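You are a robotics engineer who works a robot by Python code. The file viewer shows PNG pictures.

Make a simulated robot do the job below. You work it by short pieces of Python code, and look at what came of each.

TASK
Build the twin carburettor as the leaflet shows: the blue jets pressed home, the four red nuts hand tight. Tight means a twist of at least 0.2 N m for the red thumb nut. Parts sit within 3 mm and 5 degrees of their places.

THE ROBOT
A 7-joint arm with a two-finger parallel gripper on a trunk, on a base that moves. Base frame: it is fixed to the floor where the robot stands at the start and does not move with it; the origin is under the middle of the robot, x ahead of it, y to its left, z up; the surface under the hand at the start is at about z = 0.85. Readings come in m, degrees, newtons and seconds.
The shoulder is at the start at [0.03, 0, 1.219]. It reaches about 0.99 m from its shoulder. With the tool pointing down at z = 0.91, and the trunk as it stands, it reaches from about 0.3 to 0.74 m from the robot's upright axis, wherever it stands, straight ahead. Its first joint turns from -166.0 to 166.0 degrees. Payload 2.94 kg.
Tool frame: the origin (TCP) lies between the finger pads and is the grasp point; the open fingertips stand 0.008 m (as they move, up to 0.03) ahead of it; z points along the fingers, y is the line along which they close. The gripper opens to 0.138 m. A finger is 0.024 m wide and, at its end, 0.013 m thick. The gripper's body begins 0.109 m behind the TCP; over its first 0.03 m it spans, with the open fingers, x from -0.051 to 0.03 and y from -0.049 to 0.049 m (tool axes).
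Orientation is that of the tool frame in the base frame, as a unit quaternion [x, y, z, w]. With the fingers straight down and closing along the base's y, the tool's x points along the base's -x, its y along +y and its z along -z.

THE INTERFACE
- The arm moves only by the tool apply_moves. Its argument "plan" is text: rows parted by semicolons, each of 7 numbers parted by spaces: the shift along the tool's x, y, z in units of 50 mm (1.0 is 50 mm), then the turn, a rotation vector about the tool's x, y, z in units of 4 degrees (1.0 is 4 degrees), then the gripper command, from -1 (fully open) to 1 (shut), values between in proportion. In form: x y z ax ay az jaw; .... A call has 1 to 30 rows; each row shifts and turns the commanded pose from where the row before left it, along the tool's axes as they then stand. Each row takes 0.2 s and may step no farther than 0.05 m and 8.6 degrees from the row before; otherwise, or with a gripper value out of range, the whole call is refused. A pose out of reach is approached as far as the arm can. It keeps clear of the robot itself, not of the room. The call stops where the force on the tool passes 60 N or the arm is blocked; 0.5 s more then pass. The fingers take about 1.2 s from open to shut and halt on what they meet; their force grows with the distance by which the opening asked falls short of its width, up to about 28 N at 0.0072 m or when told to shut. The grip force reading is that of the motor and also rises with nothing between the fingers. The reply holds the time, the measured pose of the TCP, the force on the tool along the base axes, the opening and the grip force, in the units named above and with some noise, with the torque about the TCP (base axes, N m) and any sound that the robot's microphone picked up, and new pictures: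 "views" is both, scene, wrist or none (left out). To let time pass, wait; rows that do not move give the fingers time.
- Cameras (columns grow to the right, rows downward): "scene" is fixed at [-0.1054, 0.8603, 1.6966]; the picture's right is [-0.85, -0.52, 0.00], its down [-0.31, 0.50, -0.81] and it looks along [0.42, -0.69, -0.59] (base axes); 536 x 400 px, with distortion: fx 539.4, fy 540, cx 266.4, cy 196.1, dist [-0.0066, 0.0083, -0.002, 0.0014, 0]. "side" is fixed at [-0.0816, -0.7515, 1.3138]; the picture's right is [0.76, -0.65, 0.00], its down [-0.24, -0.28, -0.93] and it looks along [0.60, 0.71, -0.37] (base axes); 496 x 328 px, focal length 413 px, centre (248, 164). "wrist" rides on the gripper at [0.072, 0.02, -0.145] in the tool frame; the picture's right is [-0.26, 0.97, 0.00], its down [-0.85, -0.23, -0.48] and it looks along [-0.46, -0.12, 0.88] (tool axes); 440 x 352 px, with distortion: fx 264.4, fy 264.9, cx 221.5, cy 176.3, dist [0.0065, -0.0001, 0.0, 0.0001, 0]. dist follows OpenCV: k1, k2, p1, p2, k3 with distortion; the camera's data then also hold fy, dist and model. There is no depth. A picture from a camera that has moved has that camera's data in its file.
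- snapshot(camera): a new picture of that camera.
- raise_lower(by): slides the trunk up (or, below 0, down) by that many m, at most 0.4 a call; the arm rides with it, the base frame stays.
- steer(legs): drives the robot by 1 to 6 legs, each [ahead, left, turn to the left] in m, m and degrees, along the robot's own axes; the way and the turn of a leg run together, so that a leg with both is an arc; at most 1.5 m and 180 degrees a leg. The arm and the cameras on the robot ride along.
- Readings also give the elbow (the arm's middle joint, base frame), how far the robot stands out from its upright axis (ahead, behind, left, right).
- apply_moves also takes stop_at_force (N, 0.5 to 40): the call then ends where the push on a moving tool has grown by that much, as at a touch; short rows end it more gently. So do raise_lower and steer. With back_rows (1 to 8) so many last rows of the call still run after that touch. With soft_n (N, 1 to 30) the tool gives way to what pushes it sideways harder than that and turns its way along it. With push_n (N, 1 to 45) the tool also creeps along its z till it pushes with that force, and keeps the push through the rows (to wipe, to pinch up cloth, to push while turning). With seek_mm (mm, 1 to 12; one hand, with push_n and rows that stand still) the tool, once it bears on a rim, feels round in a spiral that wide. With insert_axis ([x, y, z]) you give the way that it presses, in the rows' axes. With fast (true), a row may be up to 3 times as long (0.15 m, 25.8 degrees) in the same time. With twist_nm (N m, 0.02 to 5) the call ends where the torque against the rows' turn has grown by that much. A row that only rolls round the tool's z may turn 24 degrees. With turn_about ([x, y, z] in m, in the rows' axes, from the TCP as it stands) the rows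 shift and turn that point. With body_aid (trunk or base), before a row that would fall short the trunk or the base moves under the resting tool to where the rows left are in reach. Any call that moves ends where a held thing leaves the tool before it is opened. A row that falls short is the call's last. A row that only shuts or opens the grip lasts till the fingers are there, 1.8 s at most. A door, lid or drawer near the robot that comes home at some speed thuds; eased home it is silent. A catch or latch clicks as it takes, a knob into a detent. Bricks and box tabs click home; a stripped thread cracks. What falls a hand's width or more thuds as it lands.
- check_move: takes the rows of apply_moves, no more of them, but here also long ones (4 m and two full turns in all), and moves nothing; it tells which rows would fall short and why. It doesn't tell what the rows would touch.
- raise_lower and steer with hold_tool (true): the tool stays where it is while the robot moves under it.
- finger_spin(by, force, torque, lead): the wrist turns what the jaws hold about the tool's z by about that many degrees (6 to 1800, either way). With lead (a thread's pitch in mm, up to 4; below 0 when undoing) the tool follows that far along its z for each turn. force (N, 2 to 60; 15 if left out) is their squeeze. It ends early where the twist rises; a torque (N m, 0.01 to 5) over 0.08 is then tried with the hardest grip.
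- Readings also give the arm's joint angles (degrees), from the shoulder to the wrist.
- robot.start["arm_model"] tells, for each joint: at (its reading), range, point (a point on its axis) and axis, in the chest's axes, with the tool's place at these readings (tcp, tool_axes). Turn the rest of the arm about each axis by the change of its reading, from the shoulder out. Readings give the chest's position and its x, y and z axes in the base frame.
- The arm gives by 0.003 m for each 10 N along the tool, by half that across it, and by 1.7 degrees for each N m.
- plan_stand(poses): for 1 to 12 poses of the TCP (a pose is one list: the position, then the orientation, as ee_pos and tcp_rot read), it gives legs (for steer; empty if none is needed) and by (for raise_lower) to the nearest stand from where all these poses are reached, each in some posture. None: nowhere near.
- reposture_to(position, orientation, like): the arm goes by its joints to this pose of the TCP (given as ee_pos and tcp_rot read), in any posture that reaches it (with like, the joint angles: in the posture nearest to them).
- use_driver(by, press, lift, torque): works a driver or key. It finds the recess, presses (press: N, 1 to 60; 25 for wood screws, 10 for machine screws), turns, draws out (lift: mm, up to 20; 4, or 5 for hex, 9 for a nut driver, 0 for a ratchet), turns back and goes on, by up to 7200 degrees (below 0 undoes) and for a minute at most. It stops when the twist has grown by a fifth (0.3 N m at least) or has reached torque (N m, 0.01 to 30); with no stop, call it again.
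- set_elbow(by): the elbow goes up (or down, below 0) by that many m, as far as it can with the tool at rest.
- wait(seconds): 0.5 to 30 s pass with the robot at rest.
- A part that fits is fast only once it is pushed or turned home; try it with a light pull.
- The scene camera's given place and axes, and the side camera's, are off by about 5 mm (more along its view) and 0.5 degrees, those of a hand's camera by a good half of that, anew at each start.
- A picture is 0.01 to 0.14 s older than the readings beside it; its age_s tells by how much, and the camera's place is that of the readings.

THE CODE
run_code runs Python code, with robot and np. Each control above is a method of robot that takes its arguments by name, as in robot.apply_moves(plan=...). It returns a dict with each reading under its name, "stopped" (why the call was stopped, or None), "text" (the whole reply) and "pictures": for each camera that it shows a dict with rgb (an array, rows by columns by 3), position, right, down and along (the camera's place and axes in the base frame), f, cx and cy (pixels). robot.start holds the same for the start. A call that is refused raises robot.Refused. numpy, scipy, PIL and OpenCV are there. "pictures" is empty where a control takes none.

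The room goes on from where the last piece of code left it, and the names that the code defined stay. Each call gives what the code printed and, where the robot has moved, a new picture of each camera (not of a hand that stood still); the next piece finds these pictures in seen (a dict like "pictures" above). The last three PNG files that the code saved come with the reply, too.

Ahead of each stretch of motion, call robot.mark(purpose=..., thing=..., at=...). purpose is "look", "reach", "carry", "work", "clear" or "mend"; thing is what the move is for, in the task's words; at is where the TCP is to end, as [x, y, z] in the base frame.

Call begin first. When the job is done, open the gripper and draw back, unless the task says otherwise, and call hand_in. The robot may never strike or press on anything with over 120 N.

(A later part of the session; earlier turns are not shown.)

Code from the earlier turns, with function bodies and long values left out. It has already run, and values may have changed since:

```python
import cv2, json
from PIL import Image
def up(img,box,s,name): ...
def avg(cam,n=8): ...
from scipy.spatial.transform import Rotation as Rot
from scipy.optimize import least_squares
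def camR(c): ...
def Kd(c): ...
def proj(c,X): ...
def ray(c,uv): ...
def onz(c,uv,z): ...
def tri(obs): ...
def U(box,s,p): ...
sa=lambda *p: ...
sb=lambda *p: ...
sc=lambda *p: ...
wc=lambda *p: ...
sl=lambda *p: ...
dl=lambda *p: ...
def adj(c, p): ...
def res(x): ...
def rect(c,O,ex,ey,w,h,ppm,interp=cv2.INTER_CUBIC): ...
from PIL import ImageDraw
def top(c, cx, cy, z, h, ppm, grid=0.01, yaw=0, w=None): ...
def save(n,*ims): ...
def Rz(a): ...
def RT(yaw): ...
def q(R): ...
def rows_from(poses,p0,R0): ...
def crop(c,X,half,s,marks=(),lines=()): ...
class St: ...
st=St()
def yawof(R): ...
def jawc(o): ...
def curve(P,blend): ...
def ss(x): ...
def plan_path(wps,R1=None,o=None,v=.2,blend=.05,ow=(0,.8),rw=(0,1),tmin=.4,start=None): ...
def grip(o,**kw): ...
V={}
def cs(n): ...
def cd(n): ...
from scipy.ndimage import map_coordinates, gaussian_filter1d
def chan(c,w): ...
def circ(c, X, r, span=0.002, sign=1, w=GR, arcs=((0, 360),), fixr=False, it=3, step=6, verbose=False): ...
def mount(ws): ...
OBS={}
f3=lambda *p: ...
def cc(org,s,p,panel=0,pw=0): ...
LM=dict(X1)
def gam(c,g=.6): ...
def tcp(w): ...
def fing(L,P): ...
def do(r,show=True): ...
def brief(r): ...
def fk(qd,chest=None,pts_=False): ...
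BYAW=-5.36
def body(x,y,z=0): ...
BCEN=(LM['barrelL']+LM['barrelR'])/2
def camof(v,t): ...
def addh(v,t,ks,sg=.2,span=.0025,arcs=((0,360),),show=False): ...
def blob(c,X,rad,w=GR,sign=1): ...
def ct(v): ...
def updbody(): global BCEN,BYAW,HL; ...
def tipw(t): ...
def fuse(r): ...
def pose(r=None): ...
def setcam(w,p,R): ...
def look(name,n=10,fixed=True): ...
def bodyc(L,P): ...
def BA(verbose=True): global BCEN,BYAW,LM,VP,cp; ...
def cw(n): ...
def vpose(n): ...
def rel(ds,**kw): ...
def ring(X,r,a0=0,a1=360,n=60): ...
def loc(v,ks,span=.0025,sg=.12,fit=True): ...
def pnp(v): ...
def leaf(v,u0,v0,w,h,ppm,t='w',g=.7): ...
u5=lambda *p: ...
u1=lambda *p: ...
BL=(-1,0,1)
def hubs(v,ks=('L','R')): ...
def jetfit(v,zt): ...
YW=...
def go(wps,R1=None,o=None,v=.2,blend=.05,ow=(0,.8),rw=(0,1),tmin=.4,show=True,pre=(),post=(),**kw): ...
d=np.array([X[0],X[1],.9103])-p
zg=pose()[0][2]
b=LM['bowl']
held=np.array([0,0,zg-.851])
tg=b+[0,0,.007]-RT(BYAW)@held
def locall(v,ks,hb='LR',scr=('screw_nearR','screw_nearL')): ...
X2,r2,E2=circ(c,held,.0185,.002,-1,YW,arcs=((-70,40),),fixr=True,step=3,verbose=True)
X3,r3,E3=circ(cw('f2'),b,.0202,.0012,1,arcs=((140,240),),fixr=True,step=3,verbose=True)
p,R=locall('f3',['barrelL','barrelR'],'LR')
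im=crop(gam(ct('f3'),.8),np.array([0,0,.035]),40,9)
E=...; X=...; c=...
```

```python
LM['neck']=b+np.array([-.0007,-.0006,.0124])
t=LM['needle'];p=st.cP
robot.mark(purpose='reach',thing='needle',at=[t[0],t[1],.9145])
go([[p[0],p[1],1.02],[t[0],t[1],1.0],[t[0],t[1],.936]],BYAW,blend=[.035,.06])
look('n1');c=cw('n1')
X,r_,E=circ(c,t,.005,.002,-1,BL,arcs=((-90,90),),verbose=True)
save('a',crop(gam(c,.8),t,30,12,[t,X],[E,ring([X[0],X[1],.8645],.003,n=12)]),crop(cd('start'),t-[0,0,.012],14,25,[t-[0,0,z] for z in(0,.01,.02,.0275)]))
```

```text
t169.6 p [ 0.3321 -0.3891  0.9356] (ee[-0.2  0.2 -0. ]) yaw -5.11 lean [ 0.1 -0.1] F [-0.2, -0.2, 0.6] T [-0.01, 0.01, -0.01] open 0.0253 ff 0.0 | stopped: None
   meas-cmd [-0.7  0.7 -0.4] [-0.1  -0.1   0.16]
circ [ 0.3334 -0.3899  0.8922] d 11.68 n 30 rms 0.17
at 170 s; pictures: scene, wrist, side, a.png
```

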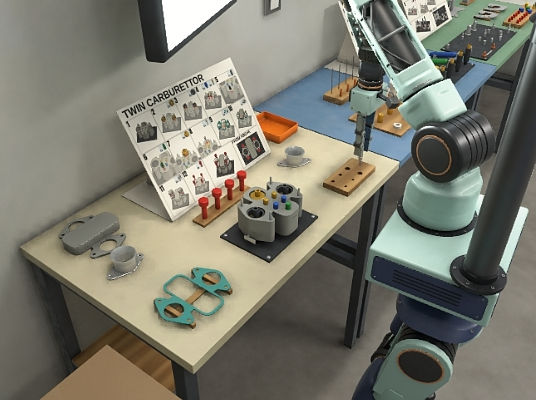

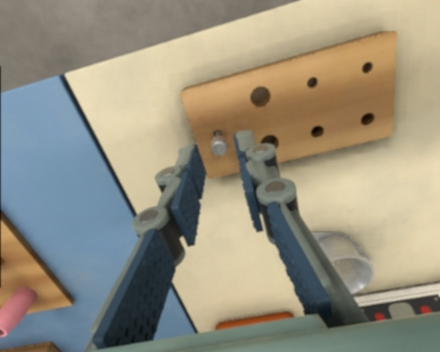

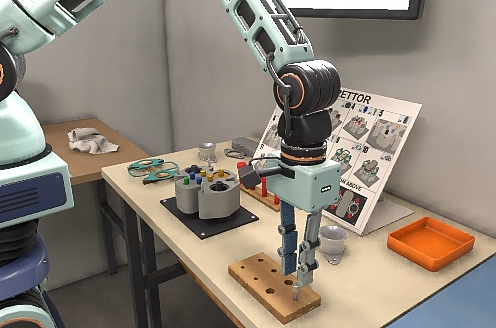

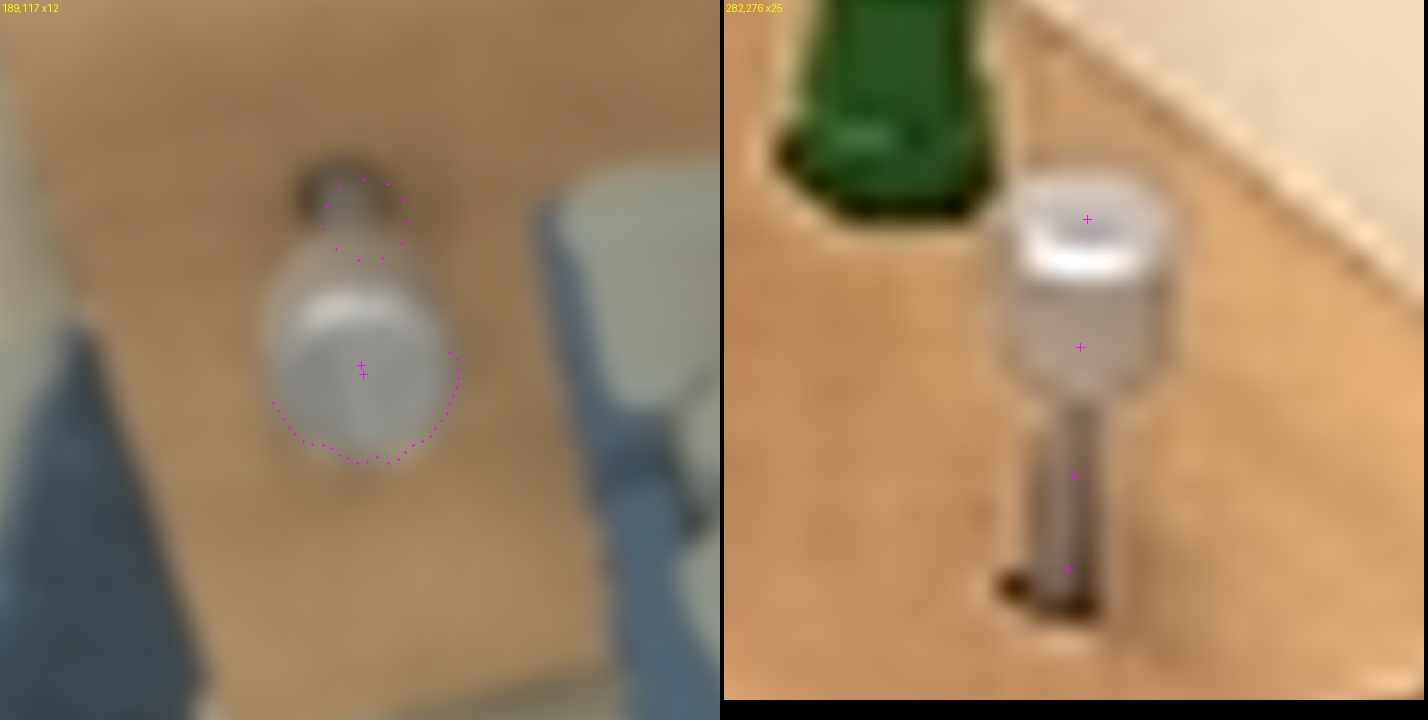

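```python
p,R=vpose('n1');d=np.array([X[0]-.0003,X[1]-.0002,.9148])-p;print(d)
rel([[d[0],d[1]*.7,d[2]/2],[d[0],d[1]*.7,d[2]]],v=.06,blend=.005)
grip(.007)
look('n2',fixed=False);zg=pose()[0][2]
b=LM['neck'];held=np.array([.001,0,zg-.853]);tg=b+[0,0,.006]-RT(BYAW)@held;p=st.cP
robot.mark(purpose='carry',thing='needle into the float',at=[b[0],b[1],.98])
go([[p[0],p[1],.945],[p[0]+.005,p[1]+.02,1.04],[tg[0],tg[1],1.04],tg],BYAW,blend=[.01,.06,.022])
look('n3');p,R=locall('n3',['barrelL','barrelR'],'LR')
c=ct('n3');zs=[zg-.8922,zg-.881,zg-.86,zg-.855,zg-.851]
save('a',crop(gam(c,.8),np.array([0,0,.04]),30,14,[[0,0,z] for z in zs]),crop(cd('n3'),b+[0,0,.02],22,18,[p+R@[0,0,z] for z in zs]+[b]))
save('b',crop(cs('n3'),b+[0,0,.02],22,18,[p+R@[0,0,z] for z in zs]+[b]),crop(gam(cw('n3'),.8),b,24,16,[b],[ring(b,.0037,n=16)]))
```

```text
[ 0.001  -0.001  -0.0208]
t170.5 p [ 0.3333 -0.3907  0.9149] (ee[-0.1 -0.5  0.6]) yaw -5.07 lean [ 0.13 -0.1 ] F [0.2, 0.4, 0.9] T [-0.01, -0.04, -0.03] open 0.0253 ff 0.0 | stopped: None
   meas-cmd [-0.5 -0.3 -0.3] [-0.1  -0.13  0.2 ]
t171.5 p [ 0.3333 -0.3908  0.9148] (ee[-0.1 -0.4  0.6]) yaw -5.07 lean [ 0.14 -0.11] F [-0.1, -0.1, 0.7] T [0.01, -0.02, -0.05] open 0.0122 ff 13.7 | stopped: None
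   > mean force: [0.08, -0.3, -0.07]
t175.4 p [ 0.4548 -0.0311  1.0134] (ee[0.1 0.2 0.2]) yaw -5.08 lean [ 0.16 -0.13] F [0.7, -0.4, 0.3] T [-0.01, -0.01, 0.01] open 0.0122 ff 13.4 | stopped: None
   meas-cmd [-0.3  0.1 -0.2] [-0.13 -0.16  0.19]
screw_nearR [ 0.2 -0.2] | hubL d 8.54 [-0.3  0.1] 60  | hubR d 8.20 [-0.2  0.4] 60  | 
barrelL d 43.39 [-0.2  0.2] 60  | barrelR d 43.26 [-0.3  0.5] 60  | 
pnp cost 1.0 tcp [ 0.455  -0.0314  1.0139] vis-read [ 0.16 -0.25  0.53] vis-cmd [-0.1  -0.12  0.34] lean [ 0.17 -0.15]
at 175 s; pictures: scene, wrist, side, a.png, b.png
```

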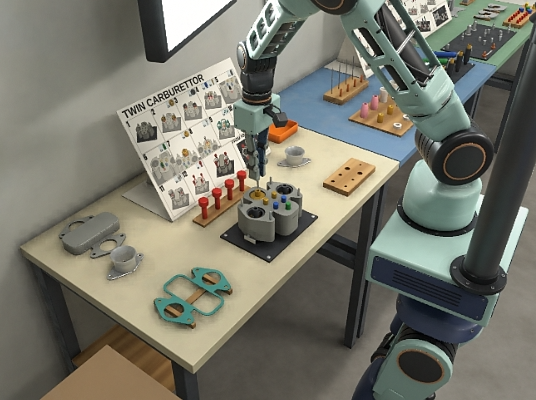

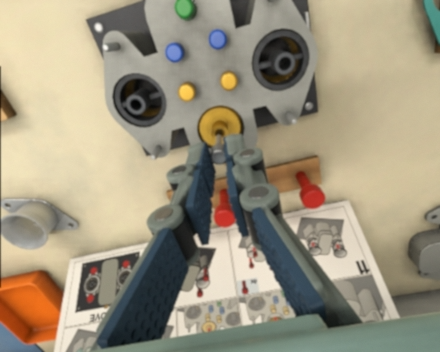

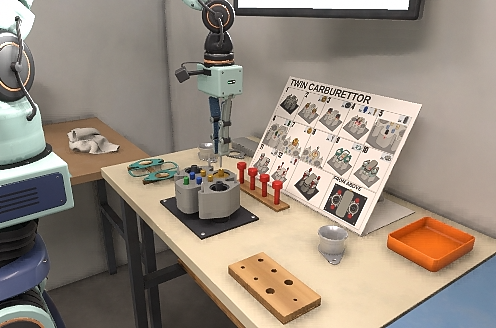

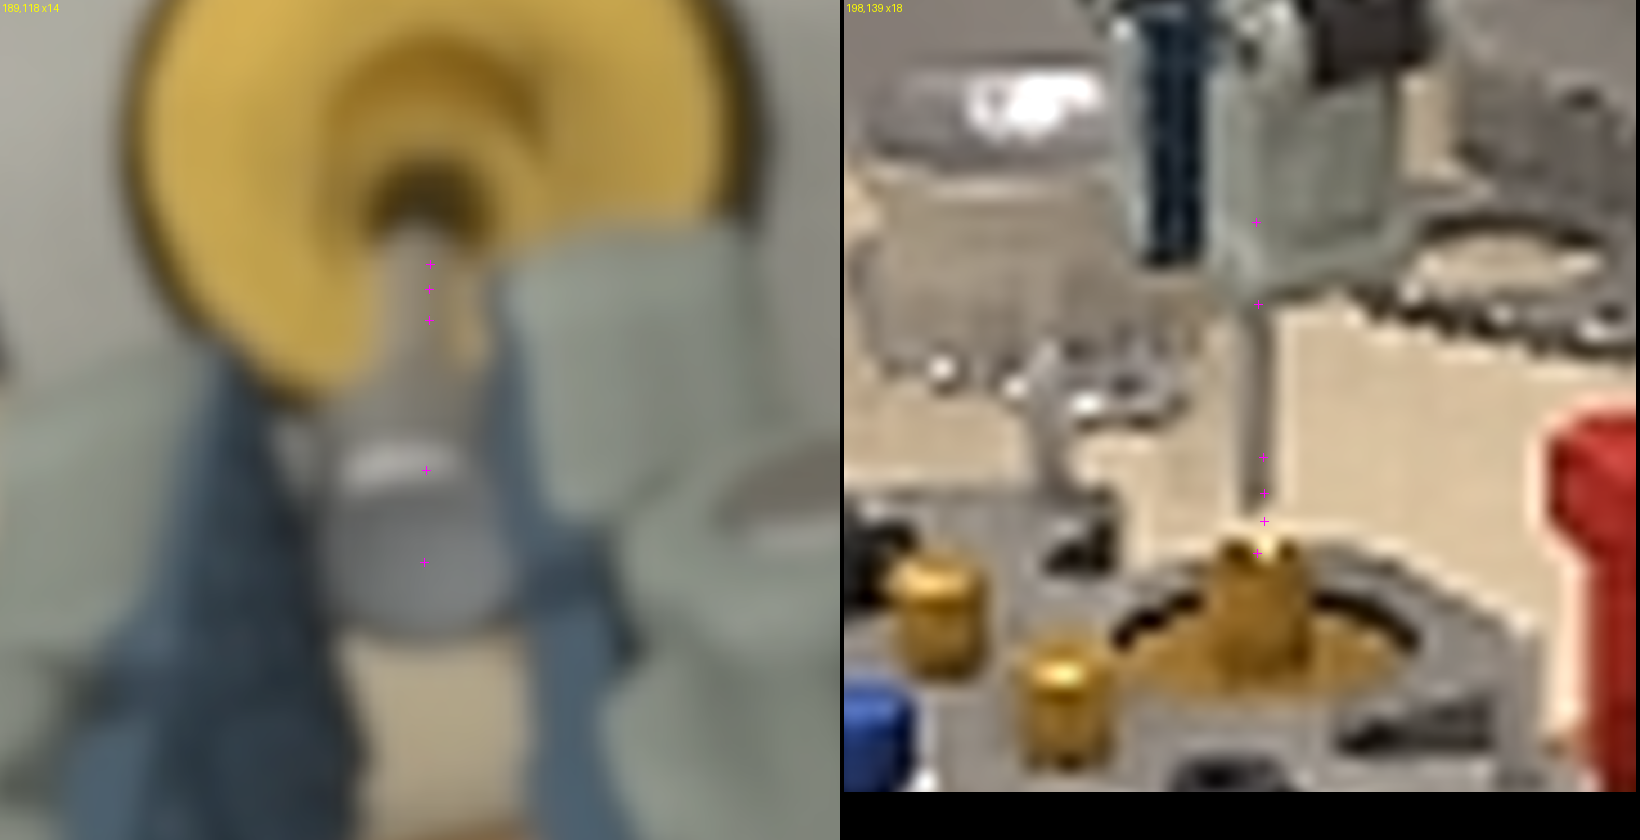

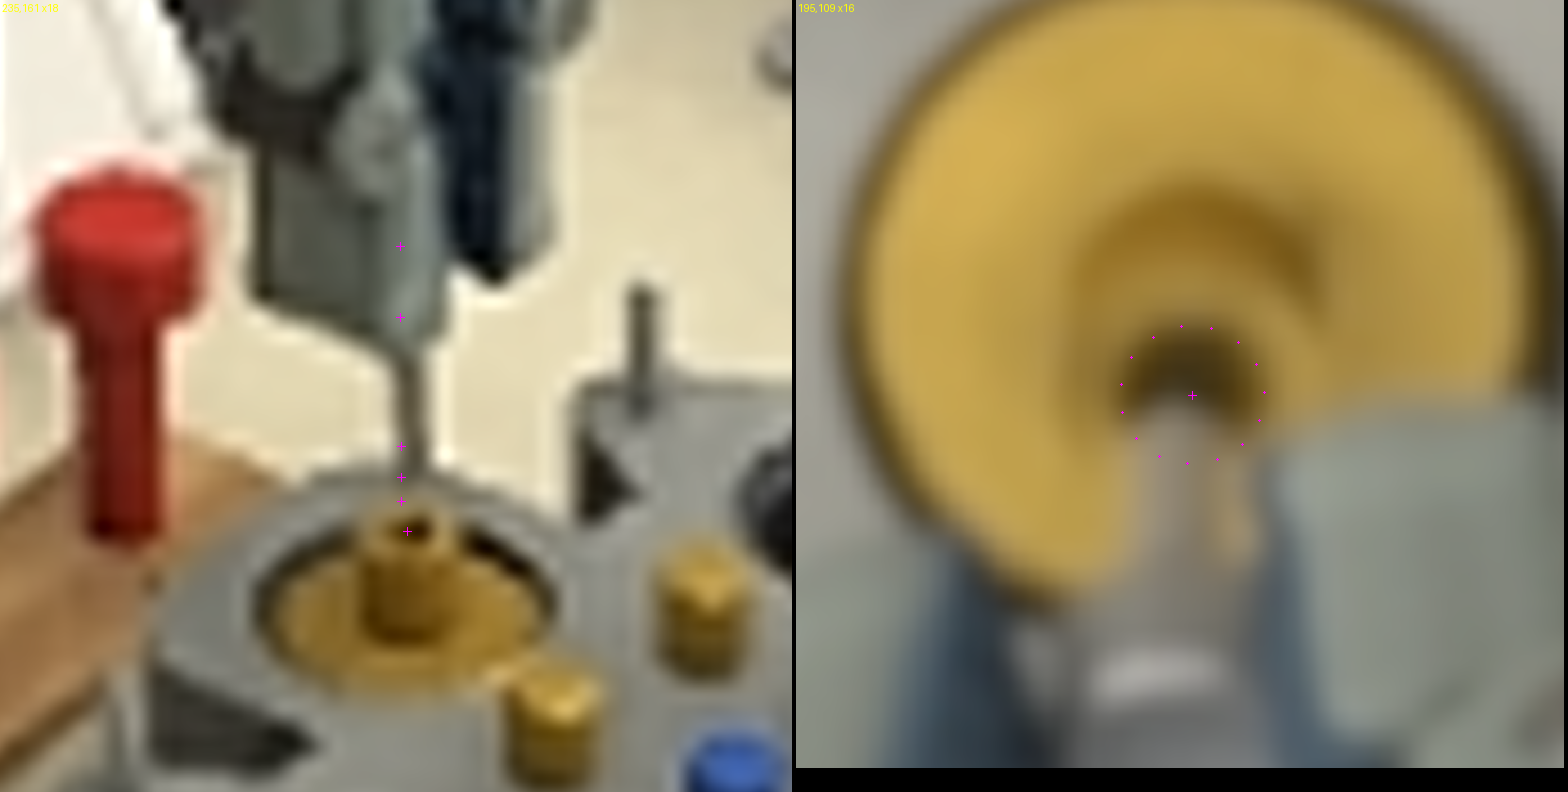

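```python
r=rel([[.0004,.0006,-.004],[.0004,.0006,-.0352]],v=.025,blend=.002,stop_at_force=3.5)
look('n4');p,R=locall('n4',['barrelL','barrelR'],'LR')
im=crop(gam(ct('n4'),.8),np.array([0,0,.035]),40,9)
if p[2]<.984:
    robot.mark(purpose='clear',thing='needle',at=list(st.cP))
    grip(.026)
    look('n5');locall('n5',['barrelL','barrelR'],'LR');c=cw('n5')
    save('a',im,crop(gam(c,.7),b,40,9,[b+[0,0,z] for z in(0,.005,.01,.015)]))
else: save('a',im)
```

```text
t178.1 p [ 0.4551 -0.0302  0.9784] (ee[-0.8  0.3  0.9]) yaw -5.08 lean [ 0.15 -0.13] F [0.2, -0.1, -0.5] T [-0.02, -0.01, -0.01] open 0.0122 ff 13.5 | stopped: None
   meas-cmd [-0.4  0.5  0. ] [-0.13 -0.15  0.19]
screw_nearR [ 0.5 -0.2] | hubL d 8.58 [-0.1  0.5] 60  | hubR d 8.25 [-0.   0.8] 60  | 
barrelL d 43.39 [-0.1  0.6] 60  | barrelR d 43.31 [-0.1  0.9] 60  | 
pnp cost 1.4 tcp [ 0.4551 -0.0308  0.9787] vis-read [-0.01 -0.64  0.35] vis-cmd [-0.38 -0.16  0.4 ] lean [ 0.18 -0.15]
t178.7 p [ 0.4551 -0.0301  0.9783] (ee[-0.8  0.3  0.9]) yaw -5.08 lean [ 0.15 -0.13] F [-0.1, 1.0, -0.5] T [-0.03, -0.03, 0.01] open 0.0258 ff 0.0 | stopped: None
   > mean force: [0.08, 0.16, -0.21]
screw_nearR [ 0.6 -0.2] | hubL d 8.56 [-0.1  0.6] 60  | hubR d 8.27 [-0.   0.8] 60  | 
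barrelL d 43.40 [-0.   0.6] 60  | barrelR d 43.31 [-0.1  0.9] 60  | 
pnp cost 1.4 tcp [ 0.4551 -0.0308  0.9787] vis-read [-0.02 -0.65  0.37] vis-cmd [-0.39 -0.11  0.32] lean [ 0.18 -0.14]
at 179 s; pictures: scene, wrist, side, a.png
```

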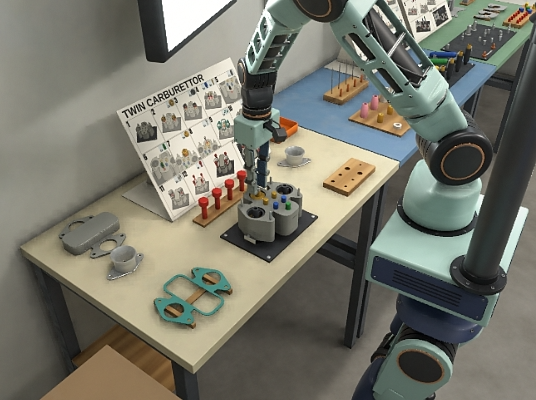

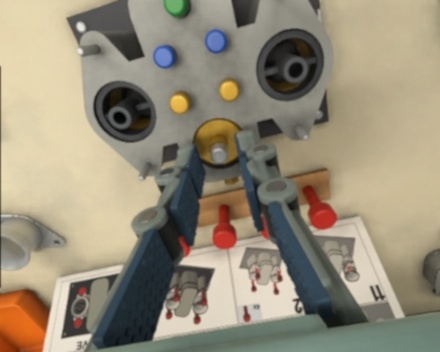

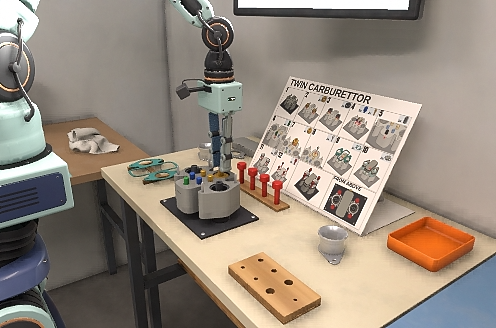

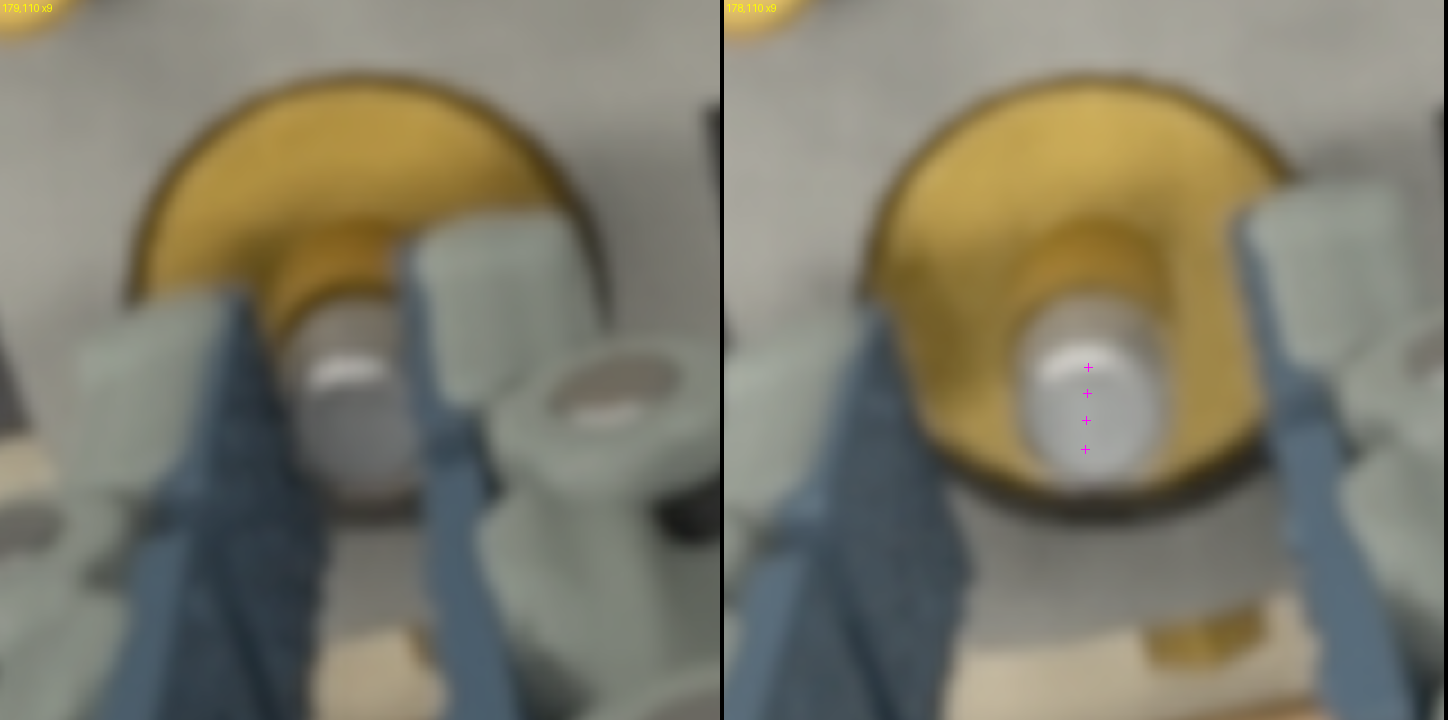

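```python
print(st.r['stands out'],st.r['robot x, y, heading'],st.r['chest position'])
print('FR leg foot',onz(cs('start'),(351,344),0),'rear-left leg',onz(cs('start'),(78,385),0))
save('a',top(gam(cw('a4'),.6),.15,-.1,.06,.45,900,grid=.05),top(gam(cw('a2'),.6),.15,-.1,.06,.45,900,grid=.05))
save('b',top(gam(cs('start'),.6),.2,0,.06,.5,800,grid=.05,w=.6),top(gam(cw('start'),.6),.15,-.2,.06,.5,800,grid=.05))
up(gam(V['n5']['d'],.6)['rgb'],(0,120,250,328),5,'c.png')
```

```text
[0.508, 0.283, 0.283, 0.283] [-0.0048, -0.0008, -0.0] [-0.0009, -0.0004, 1.2199]
FR leg foot [ 0.3003 -0.4683 -0.    ] rear-left leg [1.0688 0.218  0.    ]
at 179 s; pictures: a.png, b.png, c.png
```

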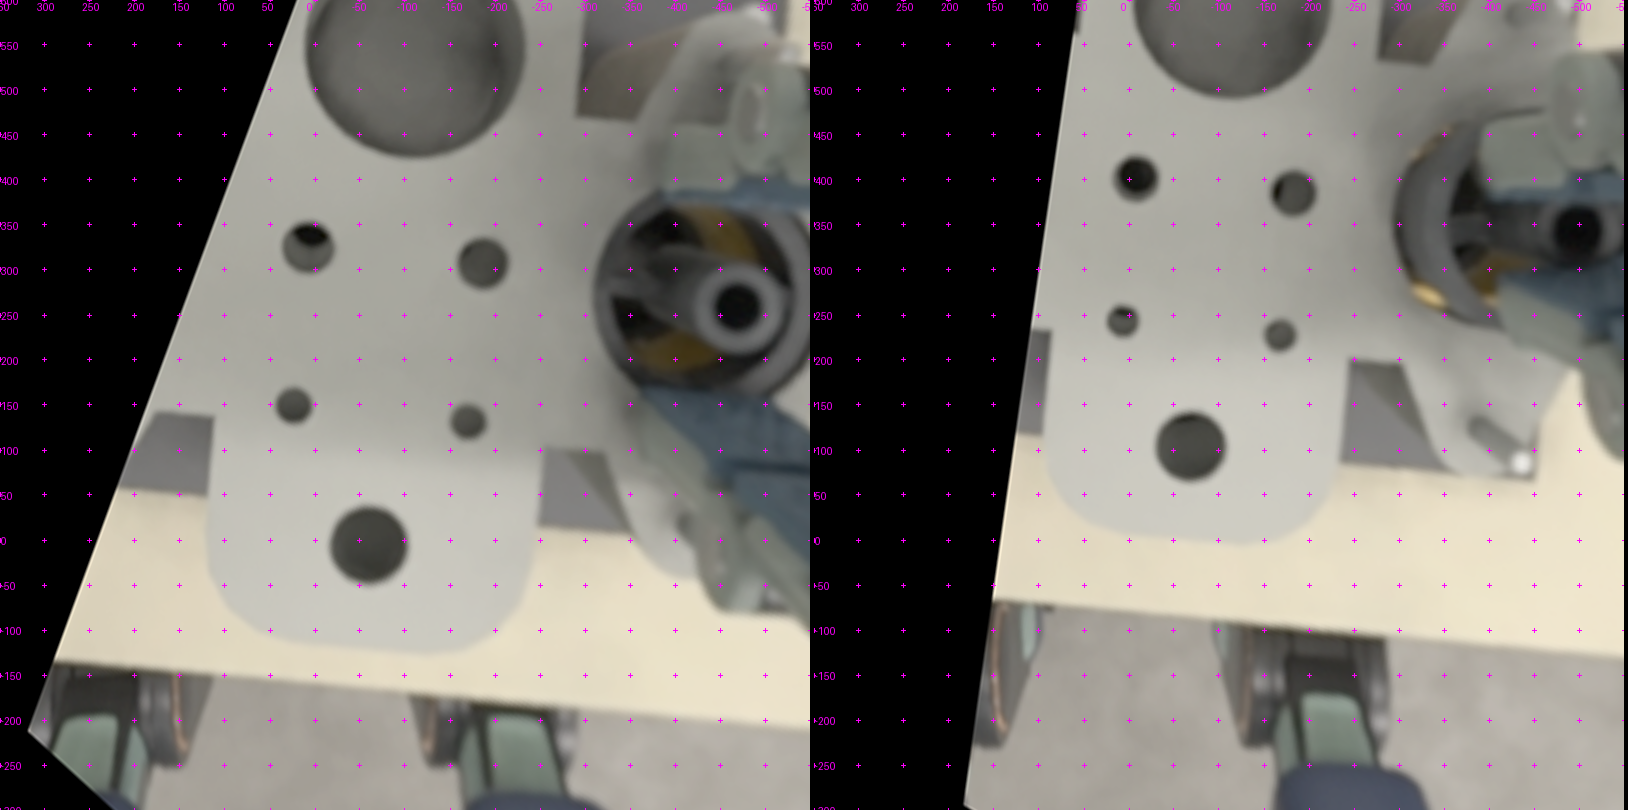

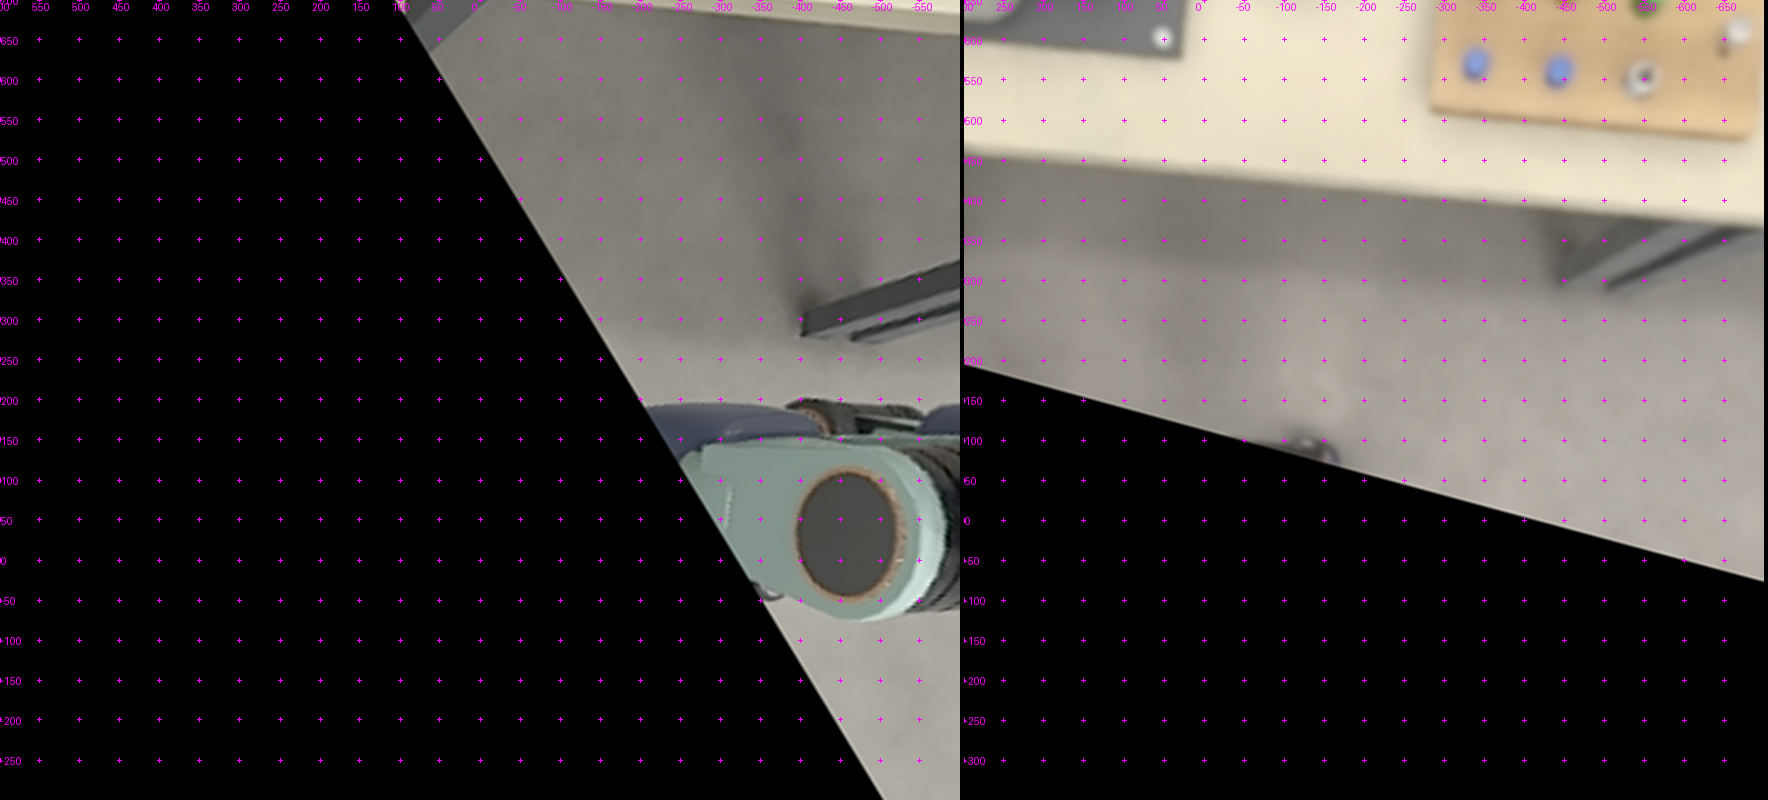

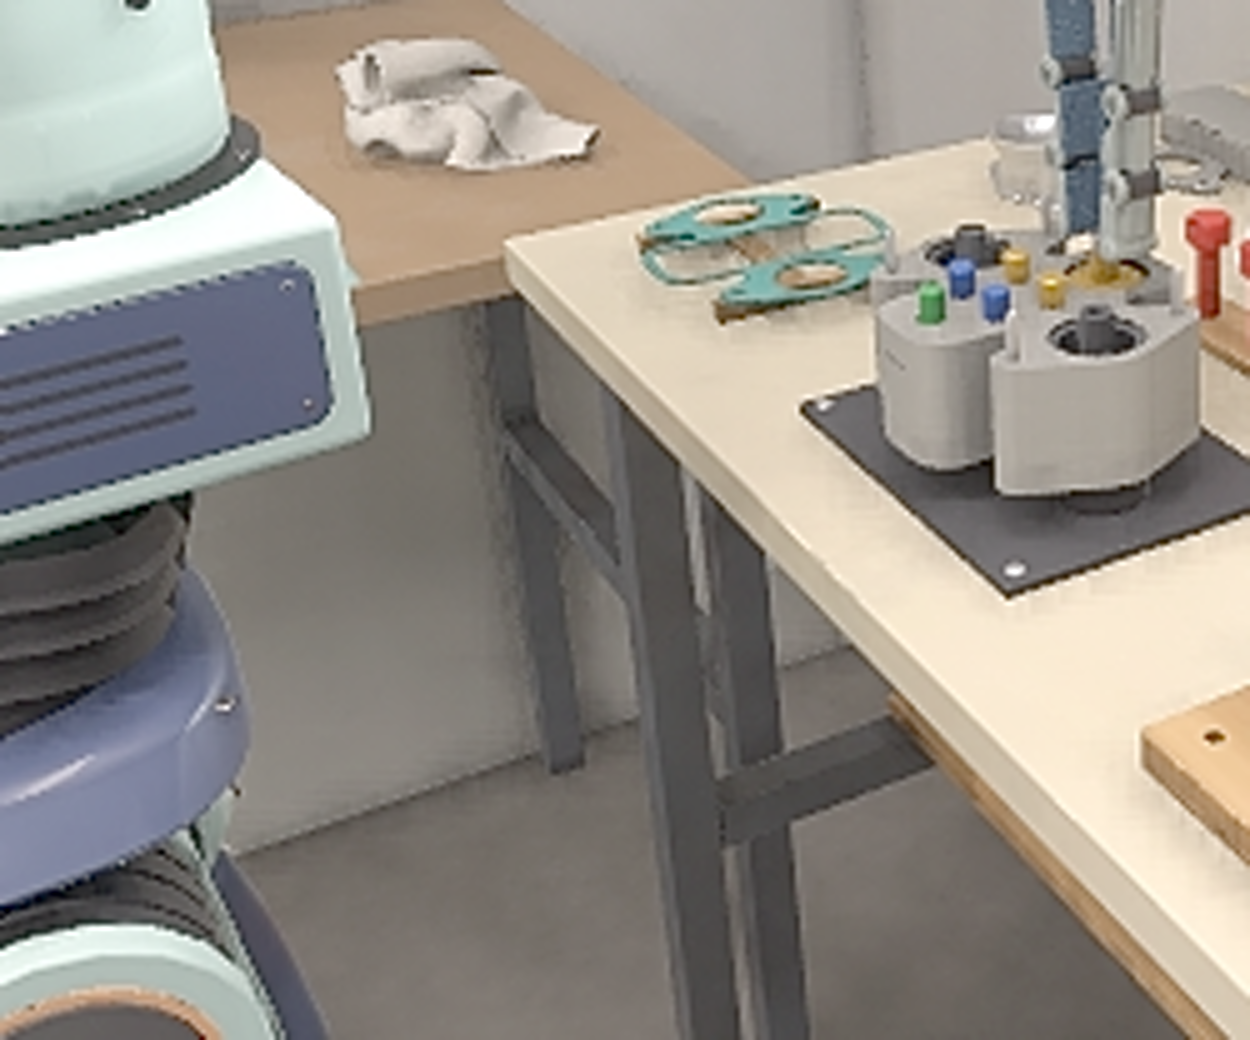

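```python
S=cs('start');D=cd('start')
for z in(.72,.76,.8): print('side table corner',z,onz(S,(107,346),z),onz(S,(172,395),z),onz(D,(75,185),z),onz(D,(100,121),z))
gz=.862
save('a',top(S,.437,.255,gz,.085,5000,w=.1,yaw=BYAW),top(gam(cw('a7'),.8),.437,.255,gz,.085,5000,w=.1,yaw=BYAW)[:,400:])
save('b',top(gam(cw('a2'),.6),*BCEN,.085,5000,w=.1,yaw=BYAW),crop(D,np.array([.437,.255,gz]),36,10))
```

```text
side table corner 0.72 [0.5908 0.3879 0.72  ] [0.3877 0.4087 0.72  ] [0.3136 0.6249 0.72  ] [0.7029 1.3676 0.72  ]
side table corner 0.76 [0.5623 0.4074 0.76  ] [0.3675 0.4274 0.76  ] [0.2872 0.5318 0.76  ] [0.6501 1.2242 0.76  ]
side table corner 0.8 [0.5337 0.427  0.8   ] [0.3472 0.4461 0.8   ] [0.2607 0.4387 0.8   ] [0.5974 1.0808 0.8   ]
at 179 s; pictures: a.png, b.png
```

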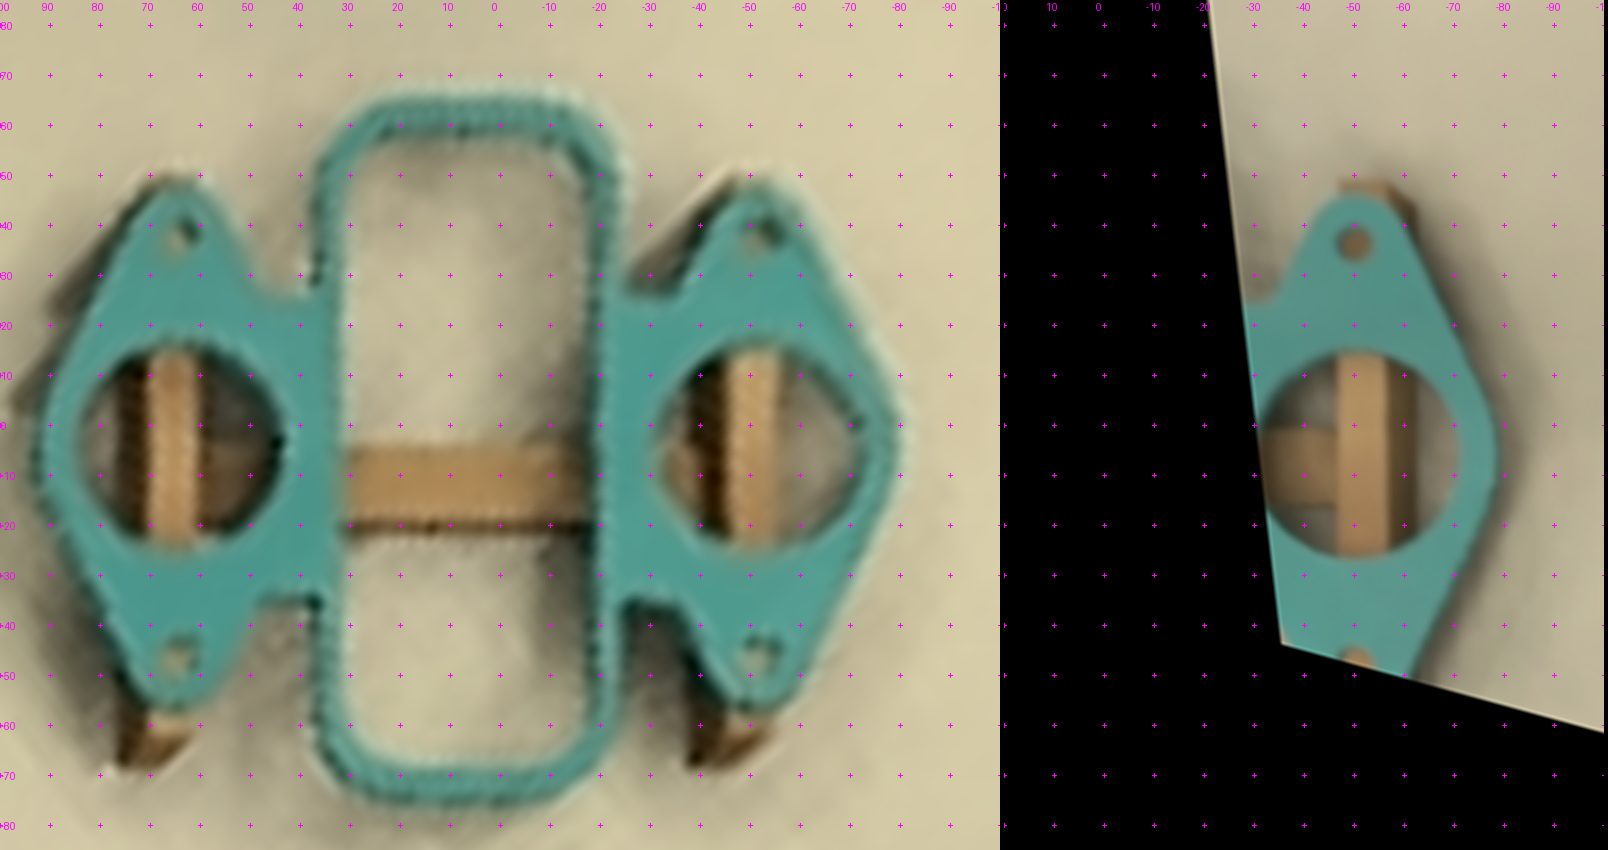

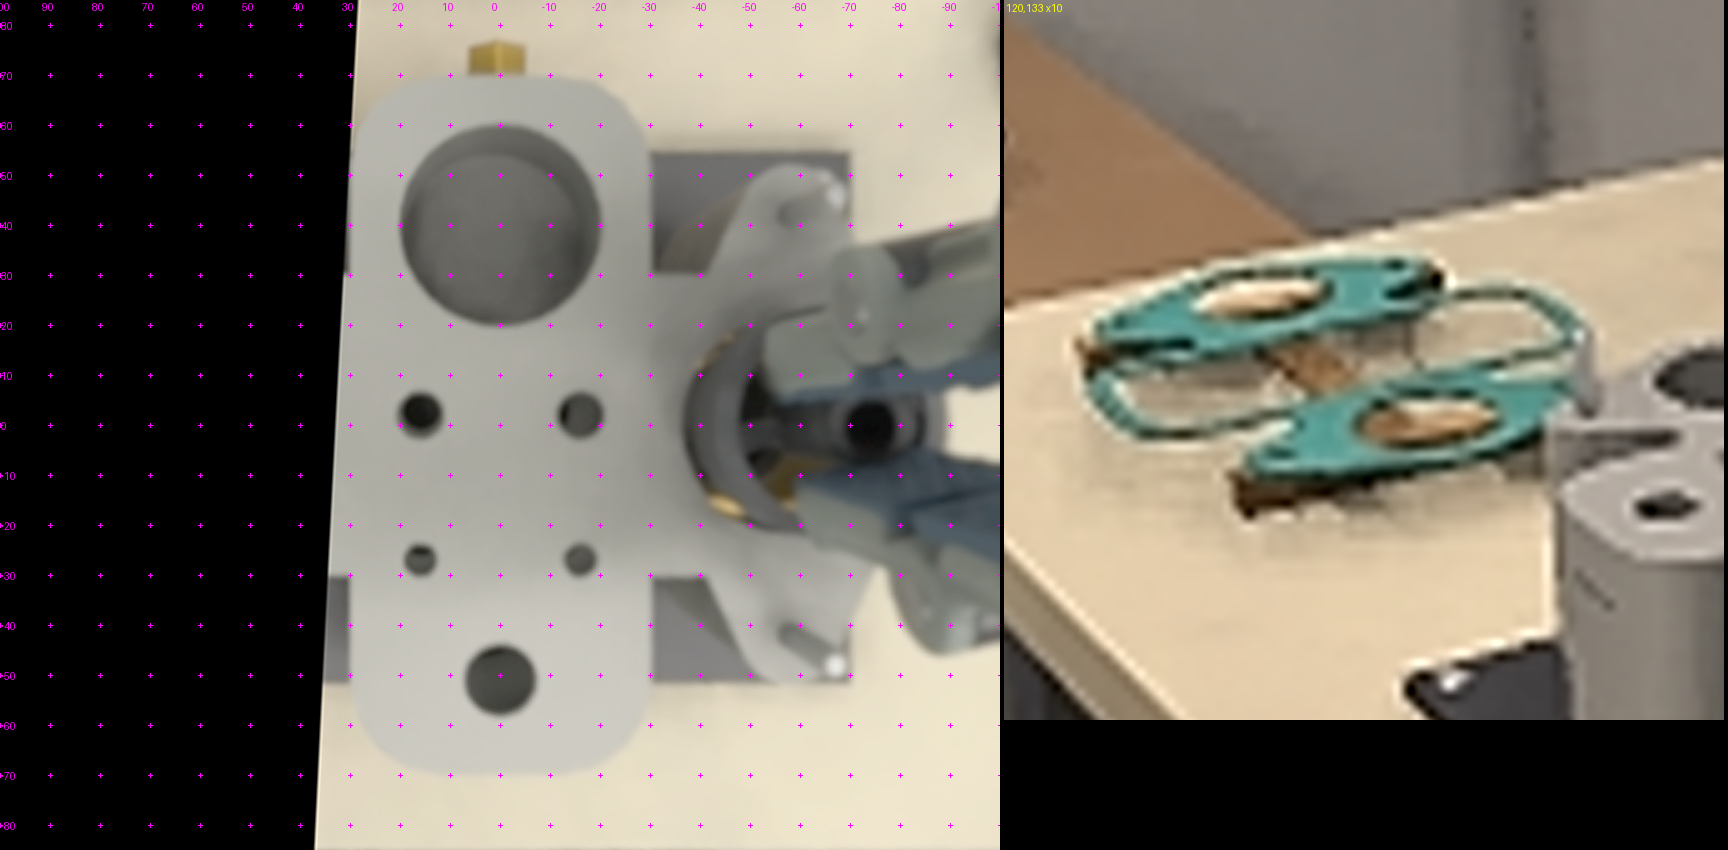

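```python
GC=np.array([.4328,.2621,.862]);GY=BYAW
t=GC+Rz(GY)@[.052,0,0];p=st.cP
robot.mark(purpose='reach',thing='gasket',at=[t[0],t[1],.885])
go([[p[0],p[1],1.025],[t[0],t[1],1.0],[t[0],t[1],.91]],GY,.066,blend=[.03,.07],ow=(.15,.8))
look('k1');c=cw('k1')
save('a',top(gam(c,.8),*GC,.085,5000,w=.1,yaw=GY));save('b',crop(c,(220,176),220,2))
```

```text
t182.1 p [0.4842 0.2585 0.9105] (ee[0.4 1.3 1. ]) yaw -5.34 lean [ 0.04 -0.24] F [0.5, -0.1, 0.7] T [0.0, -0.04, 0.0] open 0.066 ff 0.0 | stopped: None
   meas-cmd [-0.3  1.1  0.5] [-0.24 -0.04 -0.07]
at 182 s; pictures: scene, wrist, side, a.png, b.png
```

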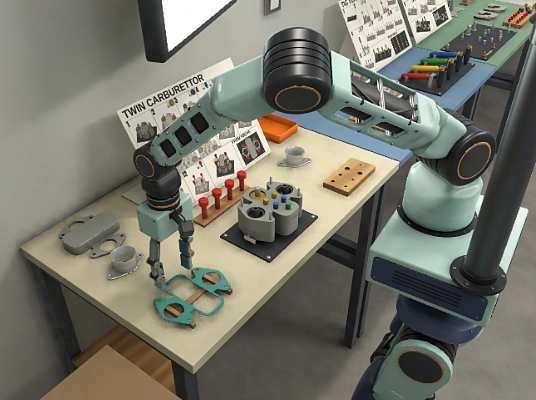

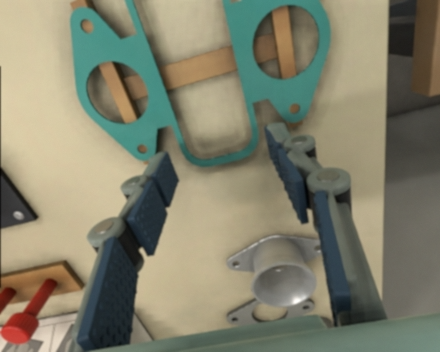

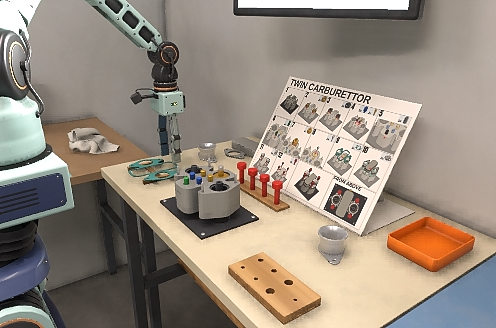

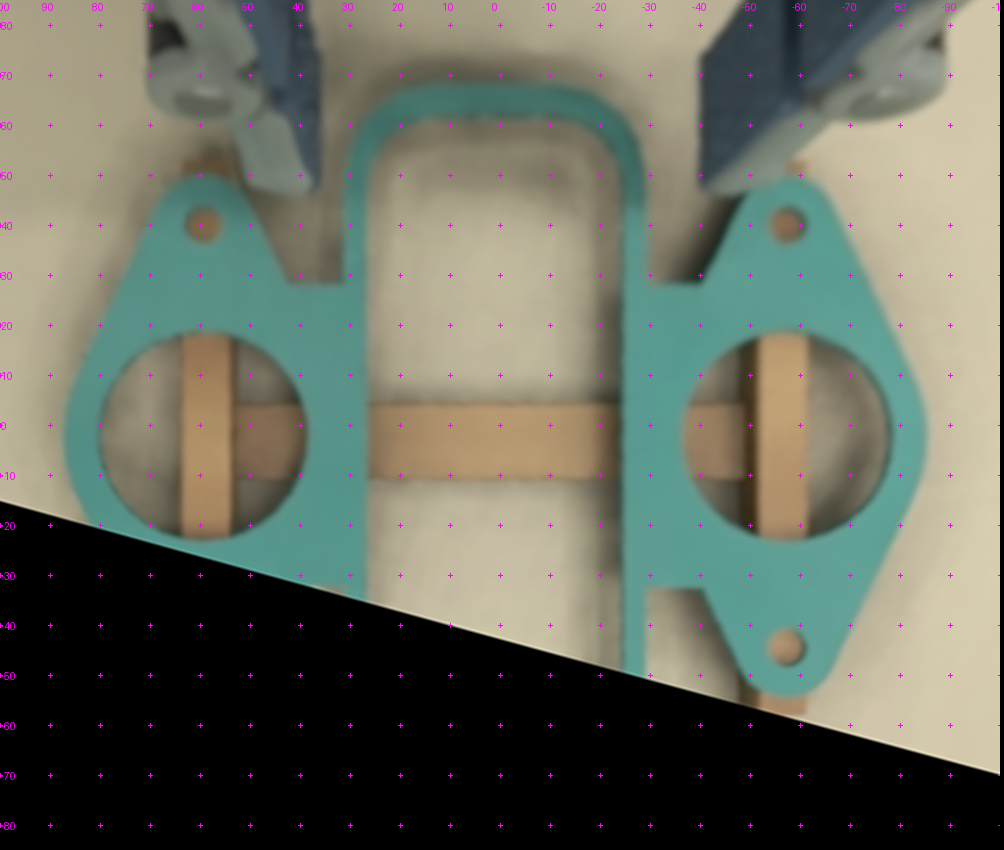

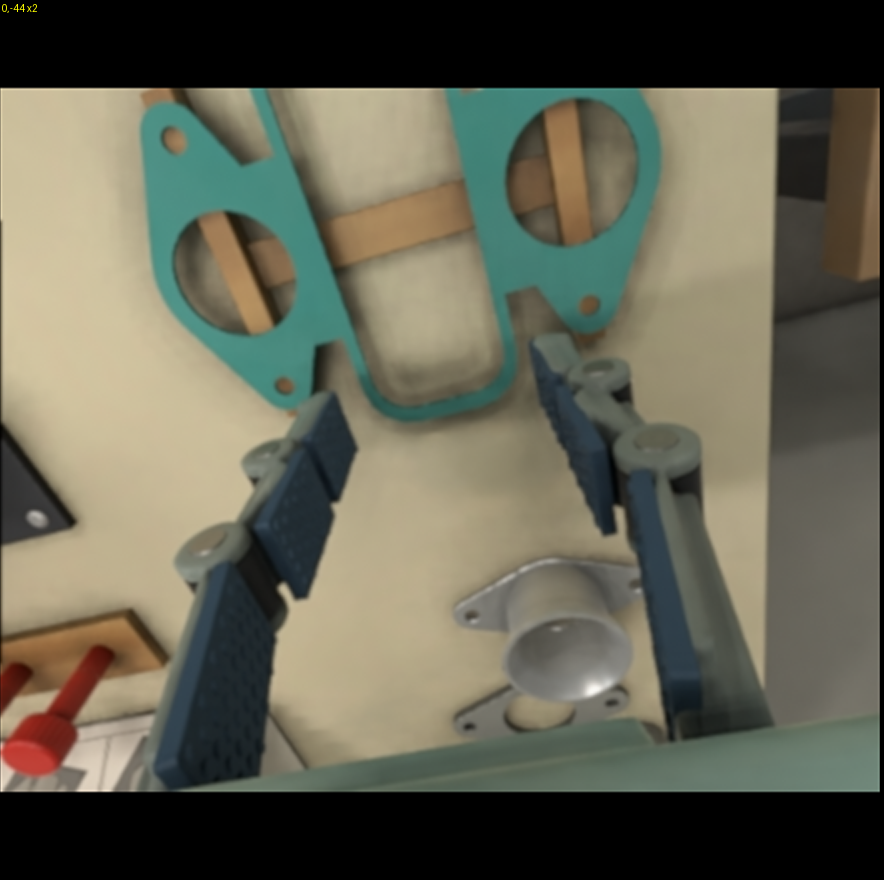

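```python
def edges(c,O,R,model,w,span=.002):
    # model: list of ('c',x,y,r,a0,a1,sign) circles or ('l',x0,y0,x1,y1,nx,ny,sign) lines, in the part's frame; returns image points with their feature index
    I=chan(c,w);out=[]
    for j,m in enumerate(model):
        if m[0]=='c':
            _,x,y,r,a0,a1,sg=m[:7];z=m[7] if len(m)>7 else 0;a=np.radians(np.arange(a0,a1,12 if r<.008 else 6));N=np.c_[np.cos(a),np.sin(a),0*a];B=np.array([x,y,z])+r*N
        else:
            _,x0,y0,x1,y1,nx,ny,sg=m[:8];z=m[8] if len(m)>8 else 0;n=max(3,int(np.hypot(x1-x0,y1-y0)/.002));B=np.c_[np.linspace(x0,x1,n),np.linspace(y0,y1,n),np.full(n,z)];N=np.tile([nx,ny,0.],(n,1))
        ts=np.linspace(-span,span,61)
        uv=proj(c,O+(B[:,None]+N[:,None]*ts[None,:,None])@R.T)
        ok=((uv[...,0]>1)&(uv[...,0]<I.shape[1]-2)&(uv[...,1]>1)&(uv[...,1]<I.shape[0]-2)).all(1)
        pr=map_coordinates(I,[uv[...,1],uv[...,0]],order=3,mode='nearest')
        g=gaussian_filter1d(pr,3,axis=1,order=1,mode='nearest');g=g*sg if sg else abs(g)
        i=g.argmax(1);gm=g.max(1);ok&=(i>2)&(i<58)
        if ok.any(): ok&=gm>.35*np.median(gm[ok])
        out+=[(j,uv[k,i[k]]) for k in np.where(ok)[0]]
    return out
def fitpart(c,O,R,model,w,span=.002,prior=(1,1,1,1e-4,1e-4,1),it=3,verbose=True):
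    O0,R0=np.array(O,float),R;x=np.zeros(7)
    for k in range(it):
        O,R=O0+x[:3],R0@Rot.from_rotvec(x[3:6]).as_matrix()
        E=edges(c,O,R,model,w,span if k==0 else min(span,.0015));J=np.array([e[0] for e in E]);v=ray(c,np.array([e[1] for e in E]))
        def f(x):
            O,R=O0+x[:3],R0@Rot.from_rotvec(x[3:6]).as_matrix()
            o=R.T@(c['position']-O);d=v@R;r=np.zeros(len(J))
            for j,m in enumerate(model):
                s=J==j
                z=(m[7] if len(m)>7 else 0) if m[0]=='c' else (m[8] if len(m)>8 else 0)
                P=o+d[s]*((z-o[2])/d[s,2])[:,None]
                r[s]=np.hypot(P[:,0]-m[1],P[:,1]-m[2])-m[3]-x[6] if m[0]=='c' else (P[:,0]-m[1])*m[5]+(P[:,1]-m[2])*m[6]
            return np.r_[r/.00025,x[:6]/np.array(prior),x[6]/.0003]
        s=least_squares(f,x,loss='soft_l1',x_scale=.001);x=s.x
    O,R=O0+x[:3],R0@Rot.from_rotvec(x[3:6]).as_matrix()
    if verbose: print('fit',O,'rot',np.round(np.degrees(x[3:6]),2),'dr %.2f'%(x[6]*1000),'n',len(J),'rms %.2f'%(np.std(s.fun[:len(J)])*.25),[ (j,round(float(np.mean(s.fun[:len(J)][J==j])*.25),2)) for j in sorted(set(J))])
    return O,R,np.array([e[1] for e in E])
def showpts(c,E,s=3,g=.8):
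    im=Image.fromarray(cv2.resize(gam(c,g)['rgb'],None,fx=s,fy=s,interpolation=cv2.INTER_CUBIC));d=ImageDraw.Draw(im)
    for a,b in (E+.5)*s-.5: d.ellipse([a-1,b-1,a+1,b+1],fill=(255,0,255))
    return np.array(im)
TE=(1,-.7,-.3)
GM=[('c',sx*.042,sy*.058,.0036,0,360,-1) for sx in(1,-1) for sy in(1,-1)]+[('c',0,sy*.058,.0205,0,360,-1) for sy in(1,-1)]
O,Rg,E=fitpart(cw('k1'),GC+Rz(GY)@[-.002,.001,0]+[0,0,.0015],Rz(GY),GM,TE)
GYAW=np.degrees(np.arctan2(Rg[1,0],Rg[0,0]));print(GYAW)
save('a',showpts(cw('k1'),E))
```

```text
fit [0.4306 0.2635 0.8629] rot [ 0.    0.   -0.02] dr 0.08 n 210 rms 0.20 [(np.int64(0), -0.21), (np.int64(1), -0.27), (np.int64(3), -0.08), (np.int64(4), 0.12), (np.int64(5), 0.12)]
-5.294086133737384
at 182 s; pictures: a.png
```

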